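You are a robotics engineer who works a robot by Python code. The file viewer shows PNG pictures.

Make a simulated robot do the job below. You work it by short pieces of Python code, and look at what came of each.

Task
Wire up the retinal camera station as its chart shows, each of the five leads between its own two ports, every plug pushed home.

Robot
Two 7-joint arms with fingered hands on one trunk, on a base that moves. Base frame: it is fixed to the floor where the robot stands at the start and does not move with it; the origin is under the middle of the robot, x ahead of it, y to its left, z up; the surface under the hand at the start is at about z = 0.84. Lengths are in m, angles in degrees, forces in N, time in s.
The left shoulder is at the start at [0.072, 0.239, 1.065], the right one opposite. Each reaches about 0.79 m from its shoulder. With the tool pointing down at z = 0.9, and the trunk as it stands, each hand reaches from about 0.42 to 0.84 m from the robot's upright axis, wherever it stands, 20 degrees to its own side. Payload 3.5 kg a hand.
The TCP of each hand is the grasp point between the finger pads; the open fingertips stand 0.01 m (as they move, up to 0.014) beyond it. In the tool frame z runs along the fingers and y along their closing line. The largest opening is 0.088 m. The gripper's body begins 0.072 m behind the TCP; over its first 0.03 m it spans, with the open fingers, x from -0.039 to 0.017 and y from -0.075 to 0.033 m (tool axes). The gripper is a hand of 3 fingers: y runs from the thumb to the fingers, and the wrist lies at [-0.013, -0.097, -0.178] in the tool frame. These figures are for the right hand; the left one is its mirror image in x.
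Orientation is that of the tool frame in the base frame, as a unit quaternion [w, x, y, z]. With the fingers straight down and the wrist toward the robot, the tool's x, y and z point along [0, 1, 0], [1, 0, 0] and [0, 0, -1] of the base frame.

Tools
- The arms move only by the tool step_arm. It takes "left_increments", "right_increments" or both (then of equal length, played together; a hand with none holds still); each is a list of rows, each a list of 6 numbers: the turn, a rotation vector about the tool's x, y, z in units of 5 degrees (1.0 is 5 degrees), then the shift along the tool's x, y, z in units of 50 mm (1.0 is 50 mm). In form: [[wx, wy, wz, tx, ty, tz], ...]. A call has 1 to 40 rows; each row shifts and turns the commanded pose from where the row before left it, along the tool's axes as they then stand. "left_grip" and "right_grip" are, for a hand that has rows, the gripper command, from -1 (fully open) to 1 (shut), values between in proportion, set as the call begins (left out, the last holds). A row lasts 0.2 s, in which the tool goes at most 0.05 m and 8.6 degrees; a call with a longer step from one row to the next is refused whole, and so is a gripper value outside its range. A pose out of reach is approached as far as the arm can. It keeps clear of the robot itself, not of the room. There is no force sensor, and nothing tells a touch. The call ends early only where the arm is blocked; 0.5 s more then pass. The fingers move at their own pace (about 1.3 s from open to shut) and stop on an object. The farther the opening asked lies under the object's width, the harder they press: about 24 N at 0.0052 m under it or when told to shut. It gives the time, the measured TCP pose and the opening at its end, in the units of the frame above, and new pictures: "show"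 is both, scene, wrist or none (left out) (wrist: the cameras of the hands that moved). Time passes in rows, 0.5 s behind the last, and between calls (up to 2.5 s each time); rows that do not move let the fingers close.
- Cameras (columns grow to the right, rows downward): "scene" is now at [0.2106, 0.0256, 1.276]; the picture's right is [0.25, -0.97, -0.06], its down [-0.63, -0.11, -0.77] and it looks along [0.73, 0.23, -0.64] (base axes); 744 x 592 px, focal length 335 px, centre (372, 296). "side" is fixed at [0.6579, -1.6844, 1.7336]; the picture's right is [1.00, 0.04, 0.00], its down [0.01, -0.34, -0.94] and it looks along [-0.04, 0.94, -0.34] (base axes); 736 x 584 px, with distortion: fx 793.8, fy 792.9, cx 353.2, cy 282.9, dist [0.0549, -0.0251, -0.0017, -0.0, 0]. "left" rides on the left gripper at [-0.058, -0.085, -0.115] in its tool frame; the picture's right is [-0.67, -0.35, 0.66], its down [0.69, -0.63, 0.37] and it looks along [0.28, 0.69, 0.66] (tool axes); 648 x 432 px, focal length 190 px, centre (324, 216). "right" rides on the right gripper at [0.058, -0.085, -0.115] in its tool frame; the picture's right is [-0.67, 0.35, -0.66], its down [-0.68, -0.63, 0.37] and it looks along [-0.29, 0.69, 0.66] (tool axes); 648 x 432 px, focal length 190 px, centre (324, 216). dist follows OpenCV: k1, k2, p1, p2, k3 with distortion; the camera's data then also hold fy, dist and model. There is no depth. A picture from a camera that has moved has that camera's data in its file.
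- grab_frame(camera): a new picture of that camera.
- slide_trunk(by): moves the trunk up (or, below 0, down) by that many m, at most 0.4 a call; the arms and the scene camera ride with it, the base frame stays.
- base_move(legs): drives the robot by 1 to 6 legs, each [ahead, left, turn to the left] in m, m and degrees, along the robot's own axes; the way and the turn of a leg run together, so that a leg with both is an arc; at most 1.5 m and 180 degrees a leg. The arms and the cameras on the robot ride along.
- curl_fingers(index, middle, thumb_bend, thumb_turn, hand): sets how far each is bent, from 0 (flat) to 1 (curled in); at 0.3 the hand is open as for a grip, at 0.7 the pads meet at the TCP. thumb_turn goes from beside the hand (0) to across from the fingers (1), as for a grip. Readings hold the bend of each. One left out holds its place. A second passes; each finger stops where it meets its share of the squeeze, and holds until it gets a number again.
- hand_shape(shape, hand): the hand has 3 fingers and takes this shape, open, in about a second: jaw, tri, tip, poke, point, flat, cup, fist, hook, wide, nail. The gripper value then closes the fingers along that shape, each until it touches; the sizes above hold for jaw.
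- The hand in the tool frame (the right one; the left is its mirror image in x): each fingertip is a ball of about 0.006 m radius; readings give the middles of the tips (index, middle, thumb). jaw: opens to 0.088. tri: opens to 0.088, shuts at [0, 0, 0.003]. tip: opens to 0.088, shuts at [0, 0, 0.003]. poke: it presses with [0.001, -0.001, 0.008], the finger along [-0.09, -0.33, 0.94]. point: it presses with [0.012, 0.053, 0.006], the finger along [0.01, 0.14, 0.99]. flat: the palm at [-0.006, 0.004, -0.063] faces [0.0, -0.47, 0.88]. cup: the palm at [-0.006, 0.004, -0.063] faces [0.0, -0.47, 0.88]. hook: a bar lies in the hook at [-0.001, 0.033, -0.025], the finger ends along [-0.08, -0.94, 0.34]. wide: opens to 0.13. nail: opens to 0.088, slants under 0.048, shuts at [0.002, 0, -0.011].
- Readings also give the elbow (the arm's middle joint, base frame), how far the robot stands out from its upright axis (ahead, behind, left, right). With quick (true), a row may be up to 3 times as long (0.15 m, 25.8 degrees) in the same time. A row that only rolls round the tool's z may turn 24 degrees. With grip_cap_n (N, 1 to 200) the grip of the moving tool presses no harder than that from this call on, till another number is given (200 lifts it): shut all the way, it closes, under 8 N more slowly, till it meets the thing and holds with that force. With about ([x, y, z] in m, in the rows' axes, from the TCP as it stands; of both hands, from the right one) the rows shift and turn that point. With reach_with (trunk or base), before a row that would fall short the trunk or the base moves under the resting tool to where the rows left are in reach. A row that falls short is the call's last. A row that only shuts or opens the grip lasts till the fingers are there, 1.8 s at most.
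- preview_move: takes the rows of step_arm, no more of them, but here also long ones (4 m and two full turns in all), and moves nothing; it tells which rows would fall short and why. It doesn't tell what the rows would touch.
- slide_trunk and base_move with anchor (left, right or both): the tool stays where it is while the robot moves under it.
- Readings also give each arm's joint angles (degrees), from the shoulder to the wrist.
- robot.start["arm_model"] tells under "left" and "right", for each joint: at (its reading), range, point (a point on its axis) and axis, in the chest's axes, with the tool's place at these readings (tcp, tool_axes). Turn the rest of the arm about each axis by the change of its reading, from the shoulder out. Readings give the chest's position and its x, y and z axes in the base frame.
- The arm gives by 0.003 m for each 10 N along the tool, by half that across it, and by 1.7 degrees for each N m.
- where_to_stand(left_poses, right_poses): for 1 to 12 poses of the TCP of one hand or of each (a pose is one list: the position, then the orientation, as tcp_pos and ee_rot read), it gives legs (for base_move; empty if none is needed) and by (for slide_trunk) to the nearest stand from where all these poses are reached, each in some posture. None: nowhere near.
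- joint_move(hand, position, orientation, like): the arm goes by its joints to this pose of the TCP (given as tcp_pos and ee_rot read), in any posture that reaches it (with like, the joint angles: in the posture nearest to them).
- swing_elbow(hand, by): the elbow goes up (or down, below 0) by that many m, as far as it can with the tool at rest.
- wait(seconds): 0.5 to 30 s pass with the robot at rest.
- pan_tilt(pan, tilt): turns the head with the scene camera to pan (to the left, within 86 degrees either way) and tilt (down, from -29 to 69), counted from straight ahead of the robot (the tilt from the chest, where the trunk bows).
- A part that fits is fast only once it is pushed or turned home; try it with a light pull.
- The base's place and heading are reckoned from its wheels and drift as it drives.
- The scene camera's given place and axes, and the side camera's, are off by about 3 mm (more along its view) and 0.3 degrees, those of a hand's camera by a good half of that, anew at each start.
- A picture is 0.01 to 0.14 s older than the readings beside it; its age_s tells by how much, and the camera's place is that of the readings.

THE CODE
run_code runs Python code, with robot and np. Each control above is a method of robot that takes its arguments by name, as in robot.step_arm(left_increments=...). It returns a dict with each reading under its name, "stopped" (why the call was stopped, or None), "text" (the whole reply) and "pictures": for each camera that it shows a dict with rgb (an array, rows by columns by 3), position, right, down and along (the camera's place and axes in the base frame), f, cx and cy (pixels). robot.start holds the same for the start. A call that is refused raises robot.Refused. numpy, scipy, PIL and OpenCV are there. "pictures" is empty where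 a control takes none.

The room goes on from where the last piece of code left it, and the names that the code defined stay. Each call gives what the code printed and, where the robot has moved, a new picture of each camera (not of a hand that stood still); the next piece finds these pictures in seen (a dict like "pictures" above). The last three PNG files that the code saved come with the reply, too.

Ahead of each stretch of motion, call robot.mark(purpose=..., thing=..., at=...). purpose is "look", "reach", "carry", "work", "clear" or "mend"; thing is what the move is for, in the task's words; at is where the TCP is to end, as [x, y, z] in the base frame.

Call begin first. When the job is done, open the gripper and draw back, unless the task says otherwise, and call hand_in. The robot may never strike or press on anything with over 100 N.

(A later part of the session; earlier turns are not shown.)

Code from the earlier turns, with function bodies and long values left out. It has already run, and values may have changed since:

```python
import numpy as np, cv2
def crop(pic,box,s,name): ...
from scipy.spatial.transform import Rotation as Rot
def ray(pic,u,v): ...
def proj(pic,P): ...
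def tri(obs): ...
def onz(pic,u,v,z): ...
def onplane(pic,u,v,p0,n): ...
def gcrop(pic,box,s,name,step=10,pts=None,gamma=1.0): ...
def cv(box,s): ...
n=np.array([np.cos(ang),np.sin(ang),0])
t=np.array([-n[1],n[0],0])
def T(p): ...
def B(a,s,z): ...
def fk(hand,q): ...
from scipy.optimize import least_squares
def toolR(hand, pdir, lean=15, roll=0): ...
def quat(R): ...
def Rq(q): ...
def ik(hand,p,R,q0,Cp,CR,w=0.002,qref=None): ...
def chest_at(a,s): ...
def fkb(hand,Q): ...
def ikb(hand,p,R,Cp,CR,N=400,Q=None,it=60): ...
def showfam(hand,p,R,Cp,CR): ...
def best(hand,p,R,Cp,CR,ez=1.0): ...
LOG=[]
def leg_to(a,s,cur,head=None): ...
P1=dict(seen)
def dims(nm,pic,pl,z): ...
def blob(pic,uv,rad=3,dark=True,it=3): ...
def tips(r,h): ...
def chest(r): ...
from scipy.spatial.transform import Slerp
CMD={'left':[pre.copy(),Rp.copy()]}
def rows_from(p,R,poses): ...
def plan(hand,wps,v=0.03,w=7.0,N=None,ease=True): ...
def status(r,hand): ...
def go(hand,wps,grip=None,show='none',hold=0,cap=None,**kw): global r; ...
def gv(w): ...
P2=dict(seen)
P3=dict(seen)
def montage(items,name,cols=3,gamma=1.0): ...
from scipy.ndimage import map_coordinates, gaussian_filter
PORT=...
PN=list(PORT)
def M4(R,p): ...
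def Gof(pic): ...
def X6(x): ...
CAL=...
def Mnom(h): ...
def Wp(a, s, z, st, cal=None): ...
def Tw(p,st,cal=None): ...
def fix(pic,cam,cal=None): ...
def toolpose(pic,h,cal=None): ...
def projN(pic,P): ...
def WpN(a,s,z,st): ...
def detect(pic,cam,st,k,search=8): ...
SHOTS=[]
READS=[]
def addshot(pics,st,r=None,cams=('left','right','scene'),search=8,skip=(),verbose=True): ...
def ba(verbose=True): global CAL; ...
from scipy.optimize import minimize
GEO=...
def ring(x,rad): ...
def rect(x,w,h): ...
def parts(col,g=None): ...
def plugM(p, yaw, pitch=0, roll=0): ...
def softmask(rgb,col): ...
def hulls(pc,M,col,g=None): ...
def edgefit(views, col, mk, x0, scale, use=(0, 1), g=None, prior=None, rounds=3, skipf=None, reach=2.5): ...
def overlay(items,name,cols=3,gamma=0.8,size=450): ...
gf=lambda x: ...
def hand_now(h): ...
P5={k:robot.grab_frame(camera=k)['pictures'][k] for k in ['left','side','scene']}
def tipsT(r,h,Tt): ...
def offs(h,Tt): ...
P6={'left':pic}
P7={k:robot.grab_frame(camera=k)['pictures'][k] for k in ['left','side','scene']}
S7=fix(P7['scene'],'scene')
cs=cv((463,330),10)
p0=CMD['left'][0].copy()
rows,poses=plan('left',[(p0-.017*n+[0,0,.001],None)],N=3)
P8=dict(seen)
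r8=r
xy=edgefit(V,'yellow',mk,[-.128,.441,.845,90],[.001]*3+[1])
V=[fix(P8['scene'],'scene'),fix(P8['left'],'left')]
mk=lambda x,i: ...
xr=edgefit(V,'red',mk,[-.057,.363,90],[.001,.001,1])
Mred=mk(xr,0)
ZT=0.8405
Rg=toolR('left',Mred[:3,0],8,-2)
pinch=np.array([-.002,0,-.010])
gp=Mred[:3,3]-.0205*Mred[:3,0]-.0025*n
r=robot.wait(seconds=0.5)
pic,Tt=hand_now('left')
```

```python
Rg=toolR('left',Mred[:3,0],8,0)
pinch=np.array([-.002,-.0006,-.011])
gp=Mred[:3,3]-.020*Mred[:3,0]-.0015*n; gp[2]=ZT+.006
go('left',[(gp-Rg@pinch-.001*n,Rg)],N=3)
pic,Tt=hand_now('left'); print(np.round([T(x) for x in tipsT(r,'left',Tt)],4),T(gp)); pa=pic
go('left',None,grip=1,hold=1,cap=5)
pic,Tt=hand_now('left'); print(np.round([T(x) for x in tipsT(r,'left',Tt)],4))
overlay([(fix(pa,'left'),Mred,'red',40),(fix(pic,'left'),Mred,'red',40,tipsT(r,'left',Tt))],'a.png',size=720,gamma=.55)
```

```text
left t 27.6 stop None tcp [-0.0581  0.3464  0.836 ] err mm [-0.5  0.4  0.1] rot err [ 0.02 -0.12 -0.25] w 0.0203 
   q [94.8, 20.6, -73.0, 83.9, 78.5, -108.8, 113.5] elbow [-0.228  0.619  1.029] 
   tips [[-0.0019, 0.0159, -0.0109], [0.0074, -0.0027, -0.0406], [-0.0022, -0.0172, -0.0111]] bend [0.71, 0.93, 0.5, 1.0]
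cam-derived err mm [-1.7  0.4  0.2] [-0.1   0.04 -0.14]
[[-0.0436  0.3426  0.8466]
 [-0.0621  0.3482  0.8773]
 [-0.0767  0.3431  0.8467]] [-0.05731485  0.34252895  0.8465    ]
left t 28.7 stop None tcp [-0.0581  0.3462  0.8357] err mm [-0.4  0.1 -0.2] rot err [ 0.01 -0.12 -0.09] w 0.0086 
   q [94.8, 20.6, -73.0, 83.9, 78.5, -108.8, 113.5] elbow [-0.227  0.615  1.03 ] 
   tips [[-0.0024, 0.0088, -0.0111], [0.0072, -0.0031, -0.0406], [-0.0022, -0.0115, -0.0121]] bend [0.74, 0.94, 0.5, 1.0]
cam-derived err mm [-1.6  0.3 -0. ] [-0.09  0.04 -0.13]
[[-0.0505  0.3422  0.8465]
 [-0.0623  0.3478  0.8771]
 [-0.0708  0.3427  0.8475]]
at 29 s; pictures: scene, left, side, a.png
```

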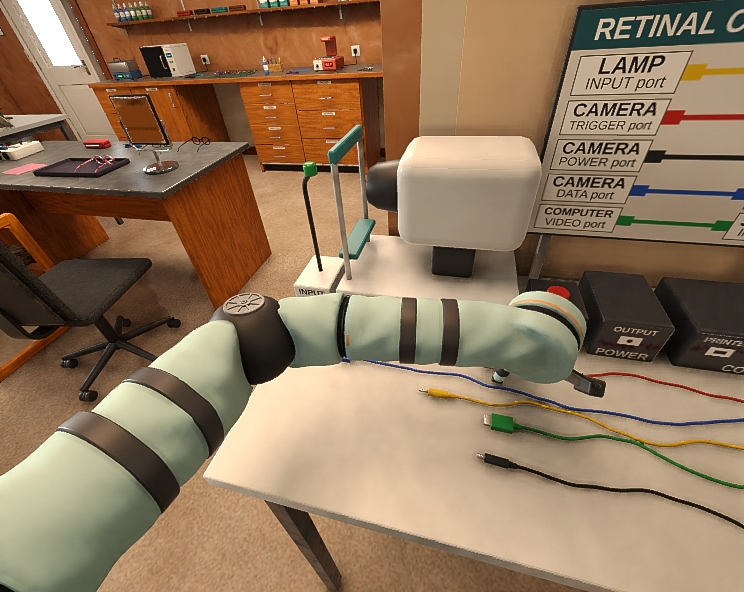

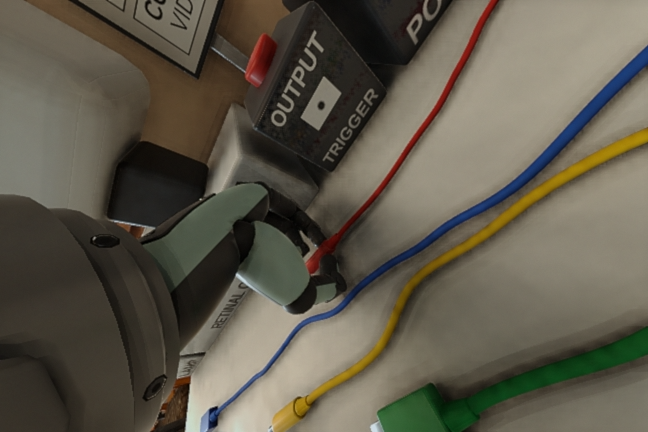

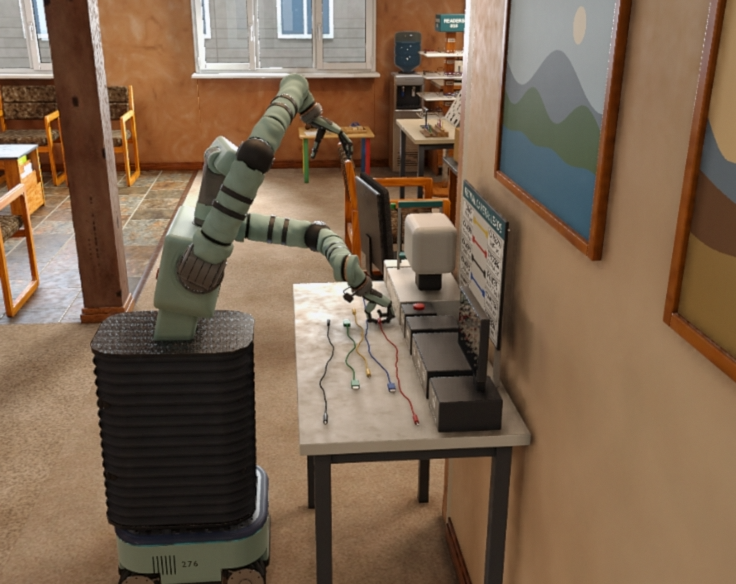

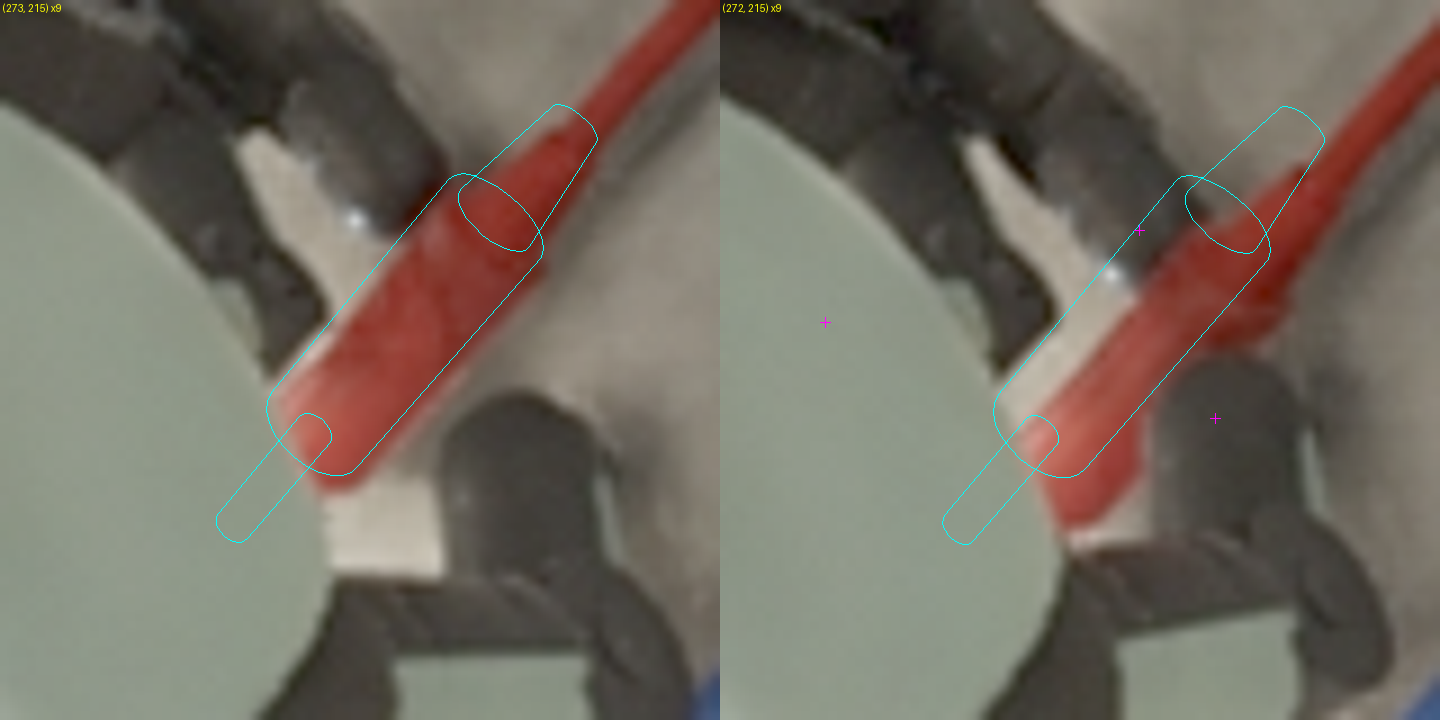

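```python
robot.mark(purpose='carry',thing='red lead, left plug',at=B(-.045,.58,.87).tolist())
def inhand(pic,h,col,x0=None,verbose=True,prior=(.004,.001,.001,8,8)):
    # plug pose in the tool frame: x = (front face along the plug axis from the pinch, y, z, yaw, pitch)
    pc=fix(pic,h); Tt=toolpose(pic,h)
    x=edgefit([pc],col,lambda x,i:Tt@plugT(h,x),x0,[.001]*3+[1,1],prior=prior)
    return x,Tt
def plugT(h,x):
    sg=1 if h=='left' else -1
    R0=np.array([[sg,0,0],[0,-sg,0],[0,0,-1.]]).T   # plug x forward, y left, z up
    R=R0@Rot.from_euler('ZYX',[x[3],-x[4],x[5] if len(x)>5 else 0],degrees=True).as_matrix()
    return M4(R,np.array([-.002*sg,x[1],x[2]])+x[0]*R[:,0])
x0,Tt=inhand(pic,'left','red',[.020,-.0013,-.0105,0,-8]); pa=pic; Ta=Tt
go('left',[(CMD['left'][0]+[0,0,.032],None)],N=4,ease=False)
pic,Tt=hand_now('left')
x1,Tt=inhand(pic,'left','red',[.020,-.0013,-.0105,0,-8])
overlay([(fix(pa,'left'),Ta@plugT('left',x0),'red',40),(fix(pic,'left'),Tt@plugT('left',x1),'red',40,tipsT(r,'left',Tt))],'a.png',size=720,gamma=.55)
```

```text
edges [66] med 0.22 x [ 2.0000e-02 -2.1000e-03 -1.0100e-02 -2.0805e+00 -9.8894e+00] sd [6.0000e-04 8.0000e-04 9.0000e-04 1.8532e+00 2.1377e+00]
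left t 30.0 stop None tcp [-0.0575  0.3461  0.8686] err mm [0.2 0.1 0.7] rot err [-0.14 -0.13 -0.26] w 0.0052 
   q [97.7, 21.6, -71.1, 84.6, 82.9, -111.9, 113.8] elbow [-0.226  0.618  1.046] 
   tips [[-0.0029, 0.0071, -0.0099], [0.0066, -0.0028, -0.0466], [-0.002, -0.0113, -0.0119]] bend [0.74, 0.99, 0.5, 1.0]
cam-derived err mm [-0.7 -0.4 -0.5] [-0.09 -0.01 -0.21]
edges [50] med 0.17 x [ 2.20000e-02 -1.10000e-03 -6.20000e-03 -7.93100e+00 -1.11021e+01] sd [6.0000e-04 9.0000e-04 1.2000e-03 1.5571e+00 1.8973e+00]
at 30 s; pictures: scene, left, side, a.png
```

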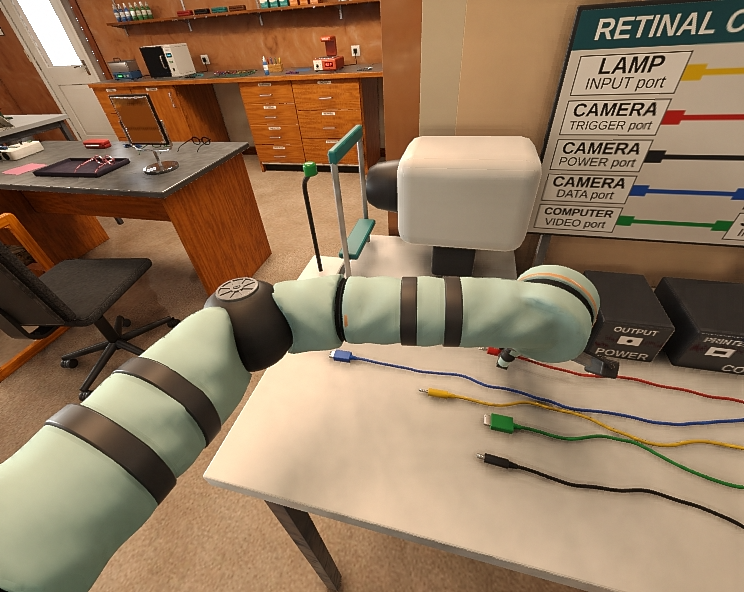

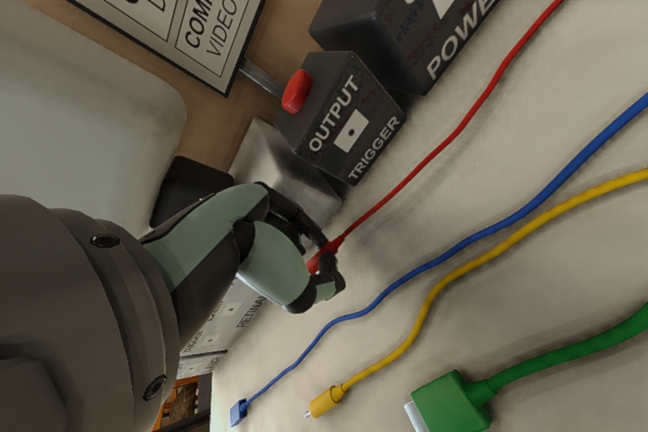

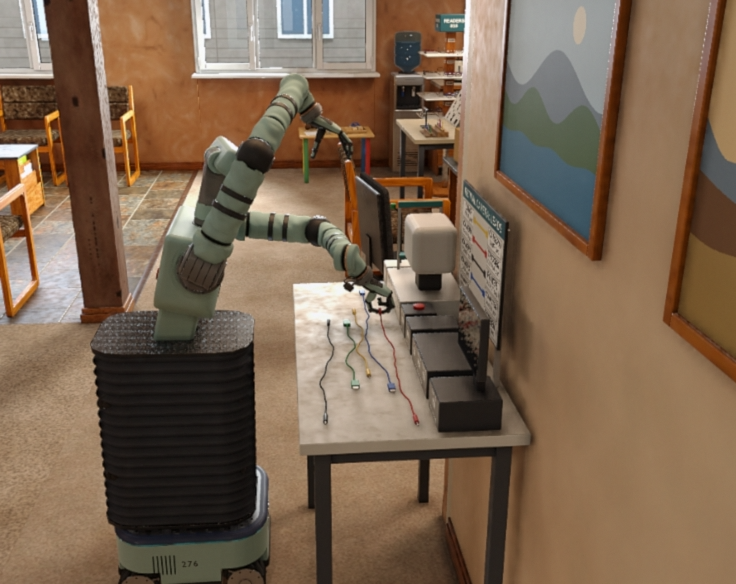

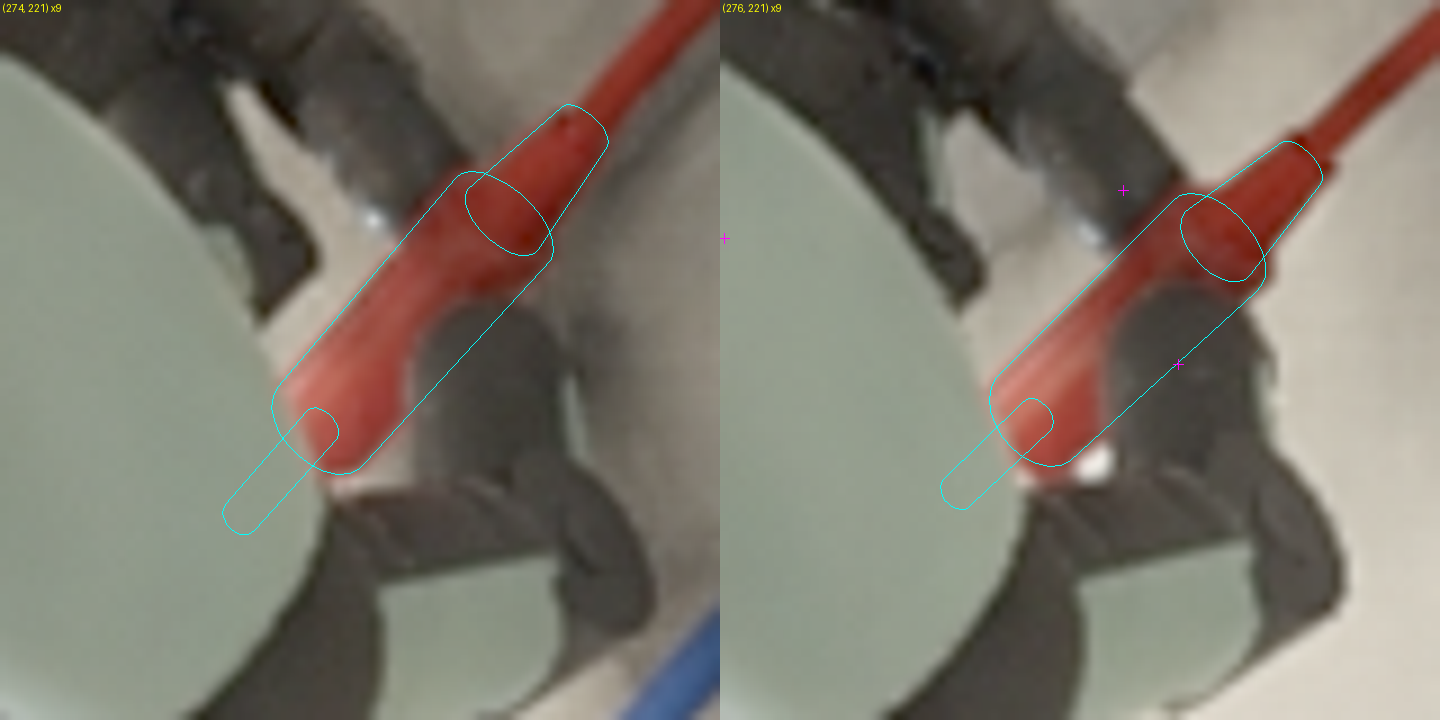

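```python
pa=pic;Ta=Tt
r=robot.wait(seconds=1.0); status(r,'left')
pic,Tt=hand_now('left')
x2,Tt=inhand(pic,'left','red',x1)
sc=robot.grab_frame(camera='scene')['pictures']['scene']; sdp=robot.grab_frame(camera='side')['pictures']['side']
overlay([(fix(pic,'left'),Tt@plugT('left',x2),'red',36,tipsT(r,'left',Tt)),(fix(sc,'scene'),Tt@plugT('left',x2),'red',24)],'a.png',size=720,gamma=.55)
gcrop(sdp,(355,285,405,335),16,'b.png',gamma=0.7)
```

```text
left t 31.0 stop None tcp [-0.0576  0.346   0.8684] err mm [ 0.1 -0.   0.5] rot err [ 0.01 -0.12 -0.09] w 0.0048 
   q [97.7, 21.6, -71.1, 84.6, 82.9, -111.9, 113.8] elbow [-0.226  0.618  1.046] 
   tips [[-0.0029, 0.0071, -0.0099], [0.0071, -0.0019, -0.0472], [-0.0022, -0.0111, -0.0113]] bend [0.74, 1.0, 0.5, 1.0]
cam-derived err mm [-0.9 -0.4 -0.7] [-0.06 -0.01 -0.19]
edges [53] med 0.14 x [ 2.1300e-02 -1.4000e-03 -6.1000e-03 -4.7735e+00 -8.2969e+00] sd [5.0000e-04 6.0000e-04 7.0000e-04 1.9108e+00 2.3109e+00]
at 31 s; pictures: scene, side, a.png, b.png
```

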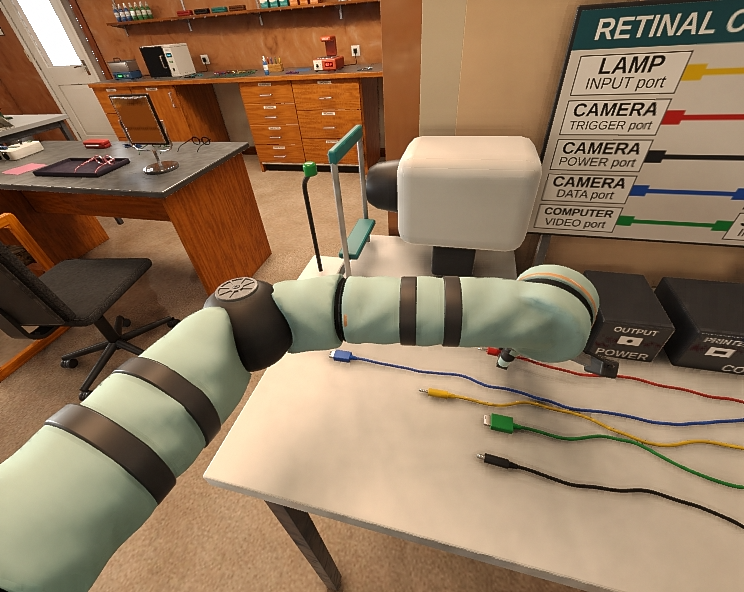

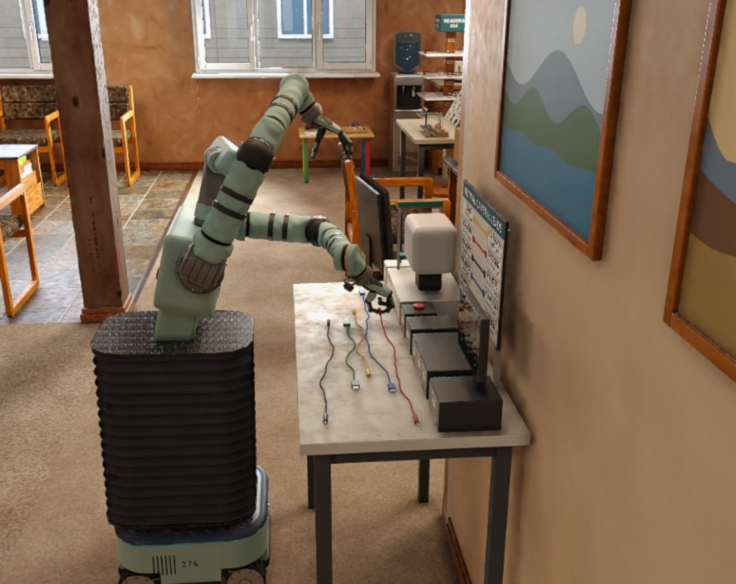

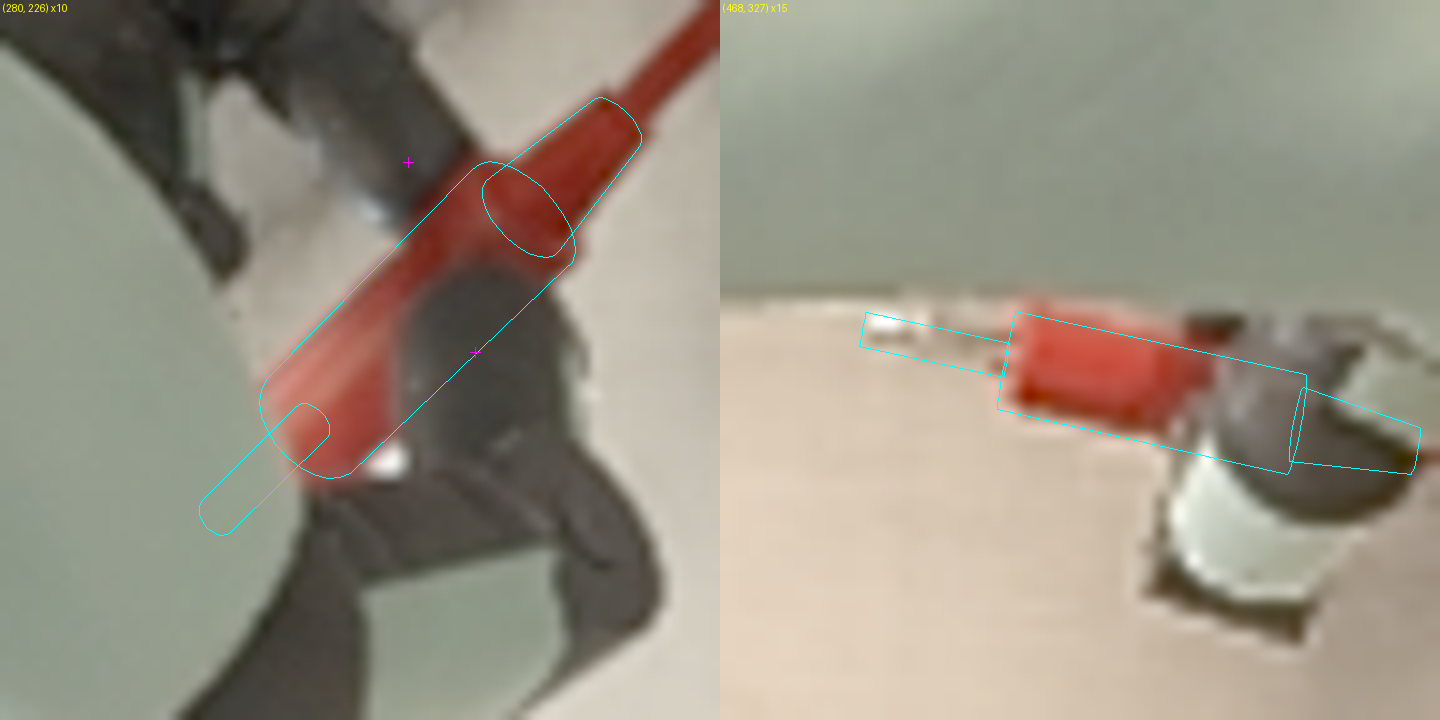

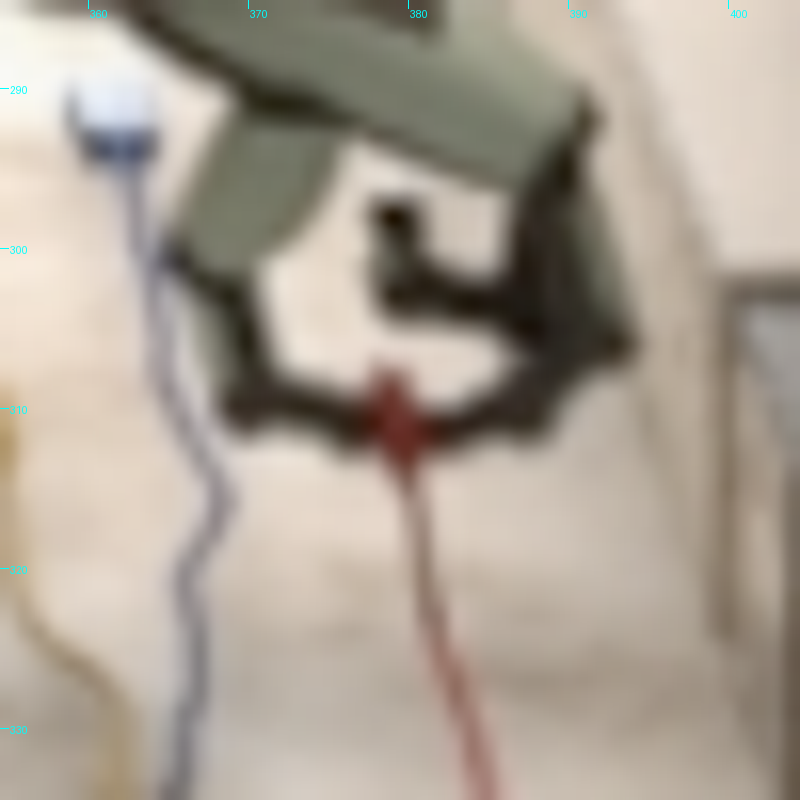

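```python
ST=1
def port(k,a=0.,ds=0.,dz=0.): return Wp(a,CAL['s'][k]+ds,CAL['z']+dz,ST)
def tool_for(h,x,col,k,gap,ds=0.,dz=0.,yaw=0.,pitch=0.,roll=0.):
    # tool pose that puts the plug's pin tip `gap` before port k
    M=plugM(np.zeros(3),np.degrees(CAL['st'][ST][2])+yaw,pitch,roll); M[:3,3]=port(k,-gap,ds,dz)-GEO[col]['pin']*M[:3,0]
    Tt=M@np.linalg.inv(plugT(h,x)); return Tt[:3,3],Tt[:3,:3]
xh=np.array([.0213,-.0016,-.0065,-3,-8])
p,R=tool_for('left',xh,'red','ctrig',.040); print(T(p))
p0,R0=CMD['left']; Rm=Slerp([0,1],Rot.from_matrix([R0,R]))
wps=[(B(-.074,.44,.878),Rm(.35).as_matrix()),(B(-.083,.54,.877),Rm(.8).as_matrix()),(p,R)]
rows,poses=plan('left',wps,v=.022,w=7); print(len(rows)); print(robot.preview_move(left_increments=rows)['text'])
```

```text
[-0.07862618  0.57920697  0.87392834]
14
every row is in reach
left fingertips at the last pose, as now bent (base frame): [[0.588, 0.653, 0.884], [0.59, 0.663, 0.923], [0.585, 0.671, 0.885]]
at 31 s; pictures: scene, side
```

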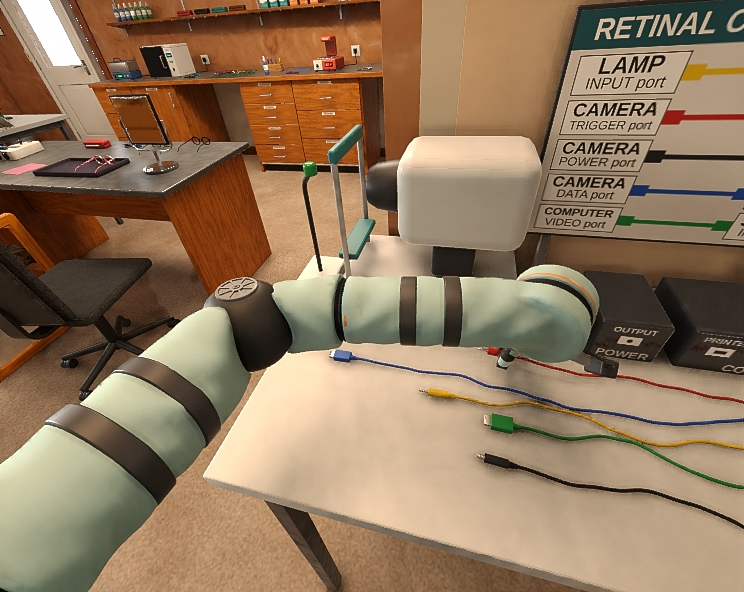

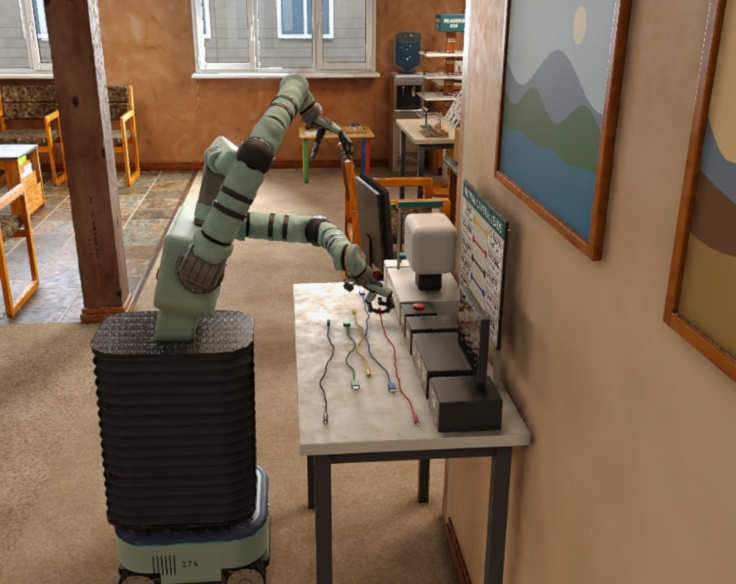

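```python
p,R=tool_for('left',xh,'red','ctrig',.025)
robot.mark(purpose='carry',thing='red lead, left plug to CAMERA TRIGGER port',at=p.tolist())
wps=[(B(-.063,.44,.876),Rm(.3).as_matrix()),(B(-.067,.545,.876),Rm(.78).as_matrix()),(p,R)]
go('left',wps,v=.022,w=7,grip=1,cap=12,hold=1)
pic,Tt=hand_now('left')
x3,Tt=inhand(pic,'left','red',xh)
sc=robot.grab_frame(camera='scene')['pictures']['scene']; sdp=robot.grab_frame(camera='side')['pictures']['side']
overlay([(fix(pic,'left'),Tt@plugT('left',x3),'red',36,tipsT(r,'left',Tt)),(fix(sc,'scene'),Tt@plugT('left',x3),'red',30,[port('ctrig')])],'a.png',size=720,gamma=.55)
gcrop(sdp,(350,260,410,320),14,'b.png',gamma=0.7)
```

```text
left t 34.7 stop None tcp [-0.0632  0.581   0.8744] err mm [0.5 1.7 0.5] rot err [-0.12  0.03  0.26] w 0.0037 
   q [70.8, 62.8, -45.9, 92.9, 125.2, -79.0, -28.4] elbow [-0.311  0.844  1.018] 
   tips [[-0.006, 0.0062, -0.0102], [0.0072, -0.0025, -0.0484], [-0.0022, -0.0111, -0.0113]] bend [0.75, 1.0, 0.5, 1.0]
cam-derived err mm [ 0.5  3.8 -0.1] [-0.06  0.23  0.19]
edges [59] med 0.15 x [ 1.9100e-02 -2.3000e-03 -6.4000e-03 -9.4989e+00 -3.6063e+00] sd [4.0000e-04 6.0000e-04 8.0000e-04 1.2043e+00 1.7763e+00]
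at 35 s; pictures: scene, left, side, a.png, b.png
```

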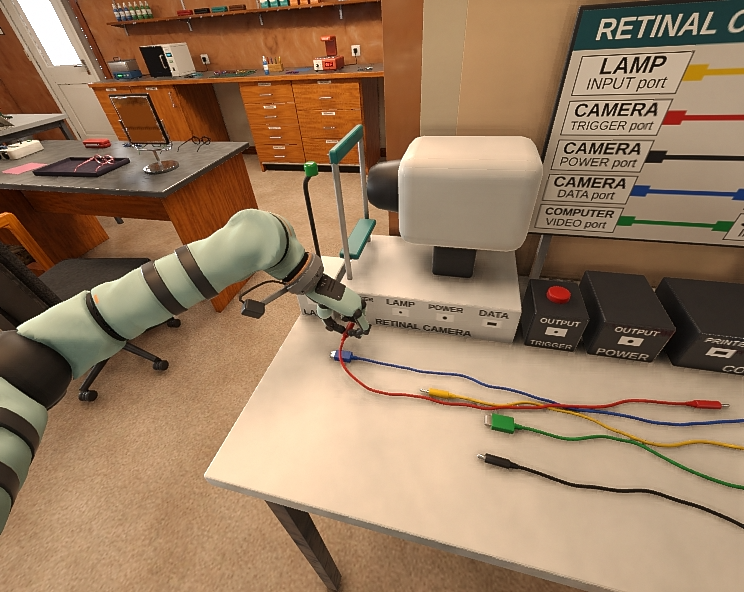

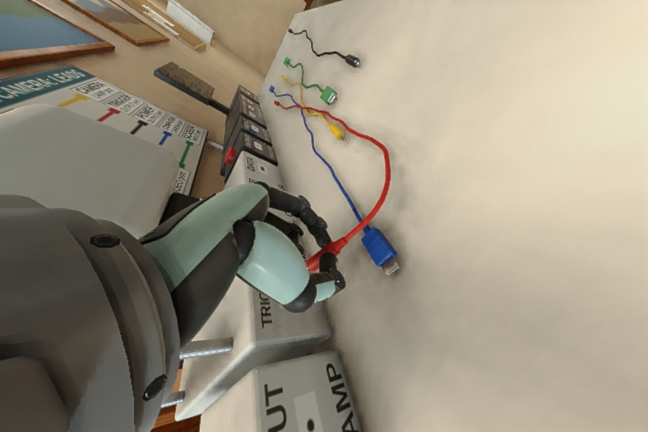

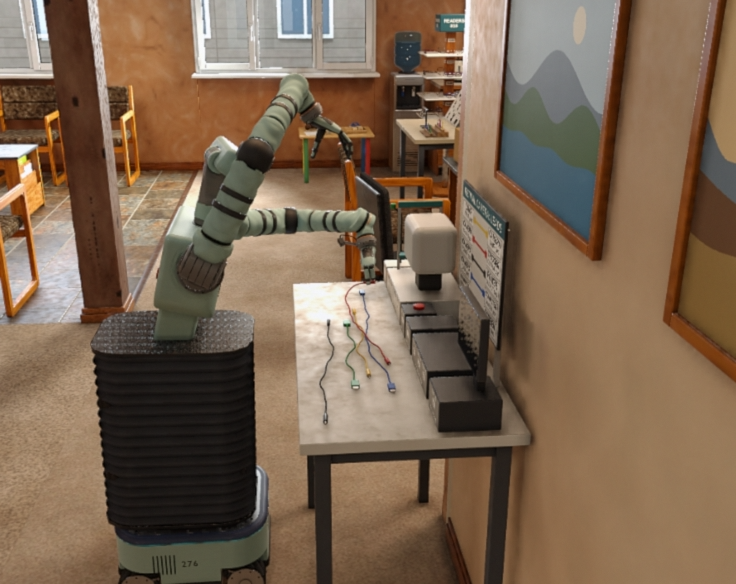

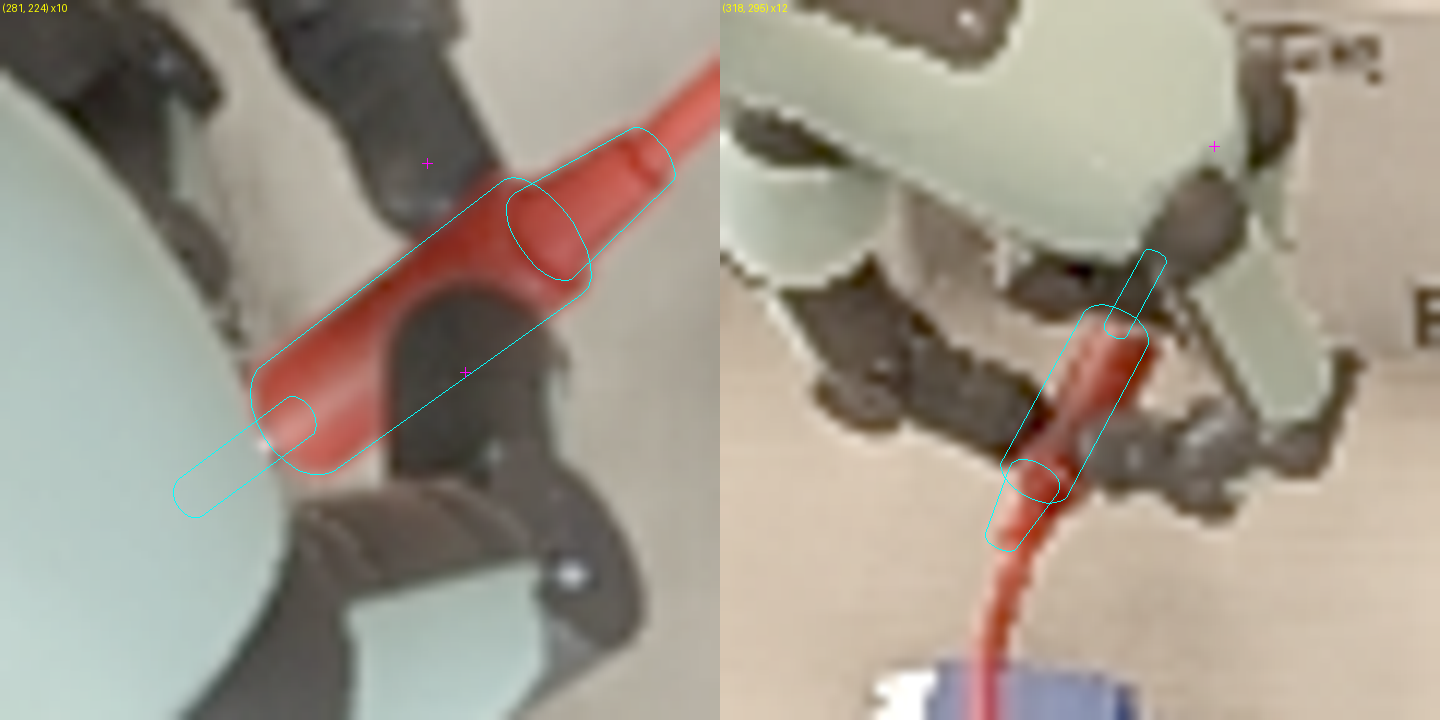

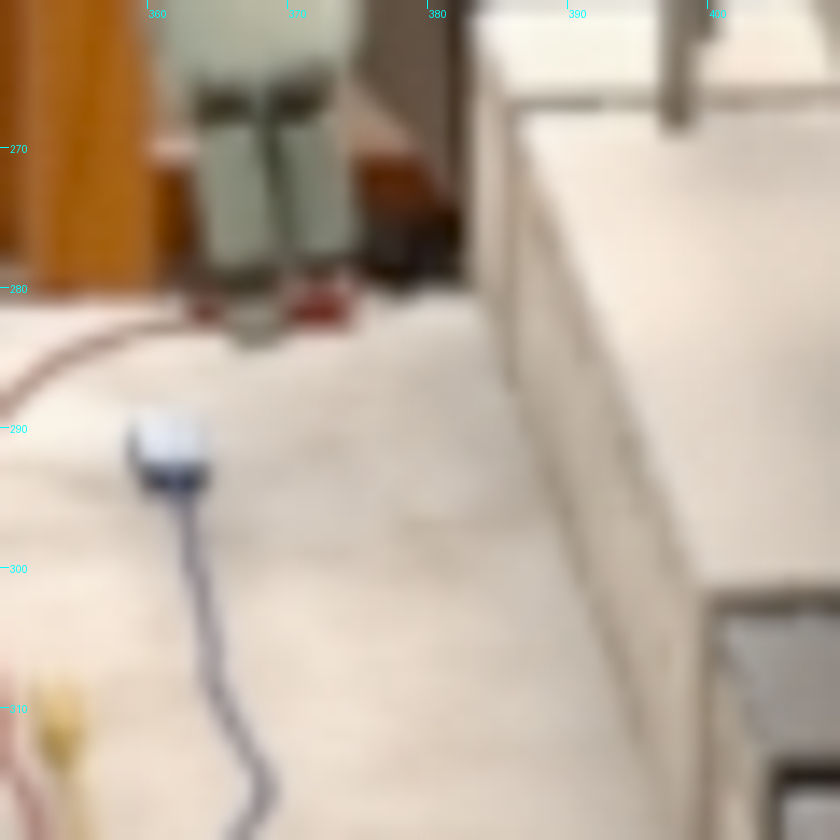

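```python
HW={'j':(2.25,2.25),'b':(3.25,3.25),'u':(6.6,2.8),'h':(7.5,2.8)}
def backproj(pc,U,V,st):
    d=((U-pc['cx'])/pc['f'])[...,None]*pc['right']+((V-pc['cy'])/pc['f'])[...,None]*pc['down']+pc['along']
    o=Wp(0,0,0,st); ea=Wp(1,0,0,st)-o; es=Wp(0,1,0,st)-o
    lam=((o-pc['position'])@ea)/(d@ea); P=pc['position']+lam[...,None]*d
    return (P-o)@es,P[...,2]
def detect2(pc,st,k,search=4,thr=0.86):
    s0=CAL['s'][k]; z0=CAL['z']; hw=HW[PORT[k][1]]; H,Wd=pc['rgb'].shape[:2]
    cs_=np.array([[-1,-1],[1,-1],[1,1],[-1,1],[0,0]])*[(hw[0]+5)/1e3,(hw[1]+4.5)/1e3]
    uv,dep=projN(pc,WpN(np.zeros(5),s0+cs_[:,0],z0+cs_[:,1],st)); c=uv[4]
    if dep.min()<.02 or c.min()<1 or c[0]>Wd-2 or c[1]>H-2 or cv2.contourArea(uv[:4].astype(np.float32))<18: return None
    lo=np.floor(uv.min(0)).astype(int)-search-3; hi=np.ceil(uv.max(0)).astype(int)+search+3
    if (hi-lo).max()>200: return None
    ss=6; U,V=np.meshgrid(np.arange(lo[0],hi[0],1/ss),np.arange(lo[1],hi[1],1/ss)); s,z=backproj(pc,U,V,st); x=(s-s0)*1e3;y=(z-z0)*1e3
    hole=((x*x+y*y<=hw[0]**2) if PORT[k][1] in 'jb' else ((abs(x)<=hw[0])&(abs(y)<=hw[1]))).astype(float)
    if hole.sum()/ss/ss<1.5: return None
    hole=gaussian_filter(hole,ss*(.55 if pc['f']>300 else .75)); m=(abs(x)<hw[0]+5)&(abs(y)<hw[1]+4.0)
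    m[np.arange(m.shape[0])%2==1]=False; m[:,np.arange(m.shape[1])%2==1]=False
    u,v,h=U[m],V[m],hole[m]; g=pc['rgb'].astype(float).mean(2)
    def ncc(d):
        ok=(u+d[0]>=0)&(v+d[1]>=0)&(u+d[0]<=Wd-1)&(v+d[1]<=H-1)
        if ok.mean()<.55: return 0
        a=map_coordinates(g,[v[ok]+d[1],u[ok]+d[0]],order=1); 
        return -np.corrcoef(a,h[ok])[0,1] if a.std()>2 else 0
    gr=[(i,j) for i in np.arange(-search,search+.1,.5 if search<=2 else 1) for j in np.arange(-search,search+.1,.5 if search<=2 else 1)]; d0=np.array(max(gr,key=ncc),float)
    o=minimize(lambda d:-ncc(d),d0,method='Nelder-Mead',options=dict(xatol=.01,fatol=1e-5,initial_simplex=d0+np.array([[0,0],[.4,0],[0,.4]])))
    return (c+o.x,-o.fun) if -o.fun>thr and abs(o.x).max()<search+1 else None
def register(pic,cam,skip=(),search=4,verbose=True,add=True,extra=None):
    pc=fix(pic,cam); d={}
    for k in PN:
        if k in skip: continue
        o=detect2(pc,ST,k,search)
        if o is not None: d[k]=o[0]
    if extra: d.update(extra)
    C=Gof(pc); P=np.array([port(k) for k in d]).reshape(-1,3); uv=np.array(list(d.values())).reshape(-1,2)
    sg=np.array([.0008]*3+[.0018]*3)
    def mkp(x): C2=C@X6(x); o=dict(pc); o.update(position=C2[:3,3],right=C2[:3,0],down=C2[:3,1],along=C2[:3,2]); return o
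    s=least_squares(lambda x:np.r_[((projN(mkp(x),P)[0]-uv)/.2).ravel(),x/sg],np.zeros(6),x_scale=sg,loss='soft_l1',f_scale=2)
    o=mkp(s.x)
    if verbose: print(cam,'before',{k:np.round(v-proj(pc,port(k)),1).tolist() for k,v in d.items()},'after',np.round(projN(o,P)[0]-uv,1).tolist(),'dx',np.round(s.x*1e3,1))
    if add and d: SHOTS.append(({a:b for a,b in pic.items() if a!='rgb'},cam,ST,d))
    return o
def avg(cam,N=4):
    ps=[robot.grab_frame(camera=cam)['pictures'][cam] for i in range(N)]; o=dict(ps[-1])
    o['rgb']=np.mean([p['rgb'].astype(float)*ps[-1]['rgb'].mean()/p['rgb'].mean() for p in ps],0).clip(0,255); return o
def addread(r,h,pic): READS.append((h,Gof(pic),M4(Rq(r[h+'_ee_rot']),r[h+'_tcp_pos'])))
r=robot.wait(seconds=.5); status(r,'left')
pl=avg('left'); ps=avg('scene'); addread(r,'left',pl)
vl=register(pl,'left',skip=('ctrig',)); vs=register(ps,'scene',skip=('ctrig','lamp'))
gcrop(vl,(200,70,400,432),4,'a.png',pts=[port(k) for k in PN],gamma=.7)
```

```text
left t 35.2 stop None tcp [-0.0632  0.581   0.8744] err mm [0.5 1.7 0.5] rot err [-0.12  0.03  0.26] w 0.0037 
   q [70.8, 62.8, -45.9, 93.0, 125.2, -79.0, -28.4] elbow [-0.316  0.845  1.018] 
   tips [[-0.006, 0.0062, -0.0102], [0.0072, -0.0025, -0.0484], [-0.0022, -0.0111, -0.0113]] bend [0.75, 1.0, 0.5, 1.0]
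left before {'lamp': [-0.9, 3.0], 'cdata': [-0.2, 0.6]} after [[0.0, -0.0], [-0.0, -0.0]] dx [ 0.4 -0.8  0.6  1.1 -0.3 -0.6]
scene before {'clamp': [-0.2, -0.1], 'cpow': [-0.2, -0.1], 'cdata': [-0.3, -0.1], 'trig': [-0.3, -0.1], 'pow': [-0.2, -0.1], 'print': [-0.1, 0.1]} after [[-0.0, 0.0], [0.0, -0.0], [0.0, -0.0], [0.1, 0.0], [-0.0, 0.1], [-0.0, -0.1]] dx [ 0.4  0.1  0.2 -0.2  0.  -0.3]
at 35 s; pictures: scene, side, a.png
```

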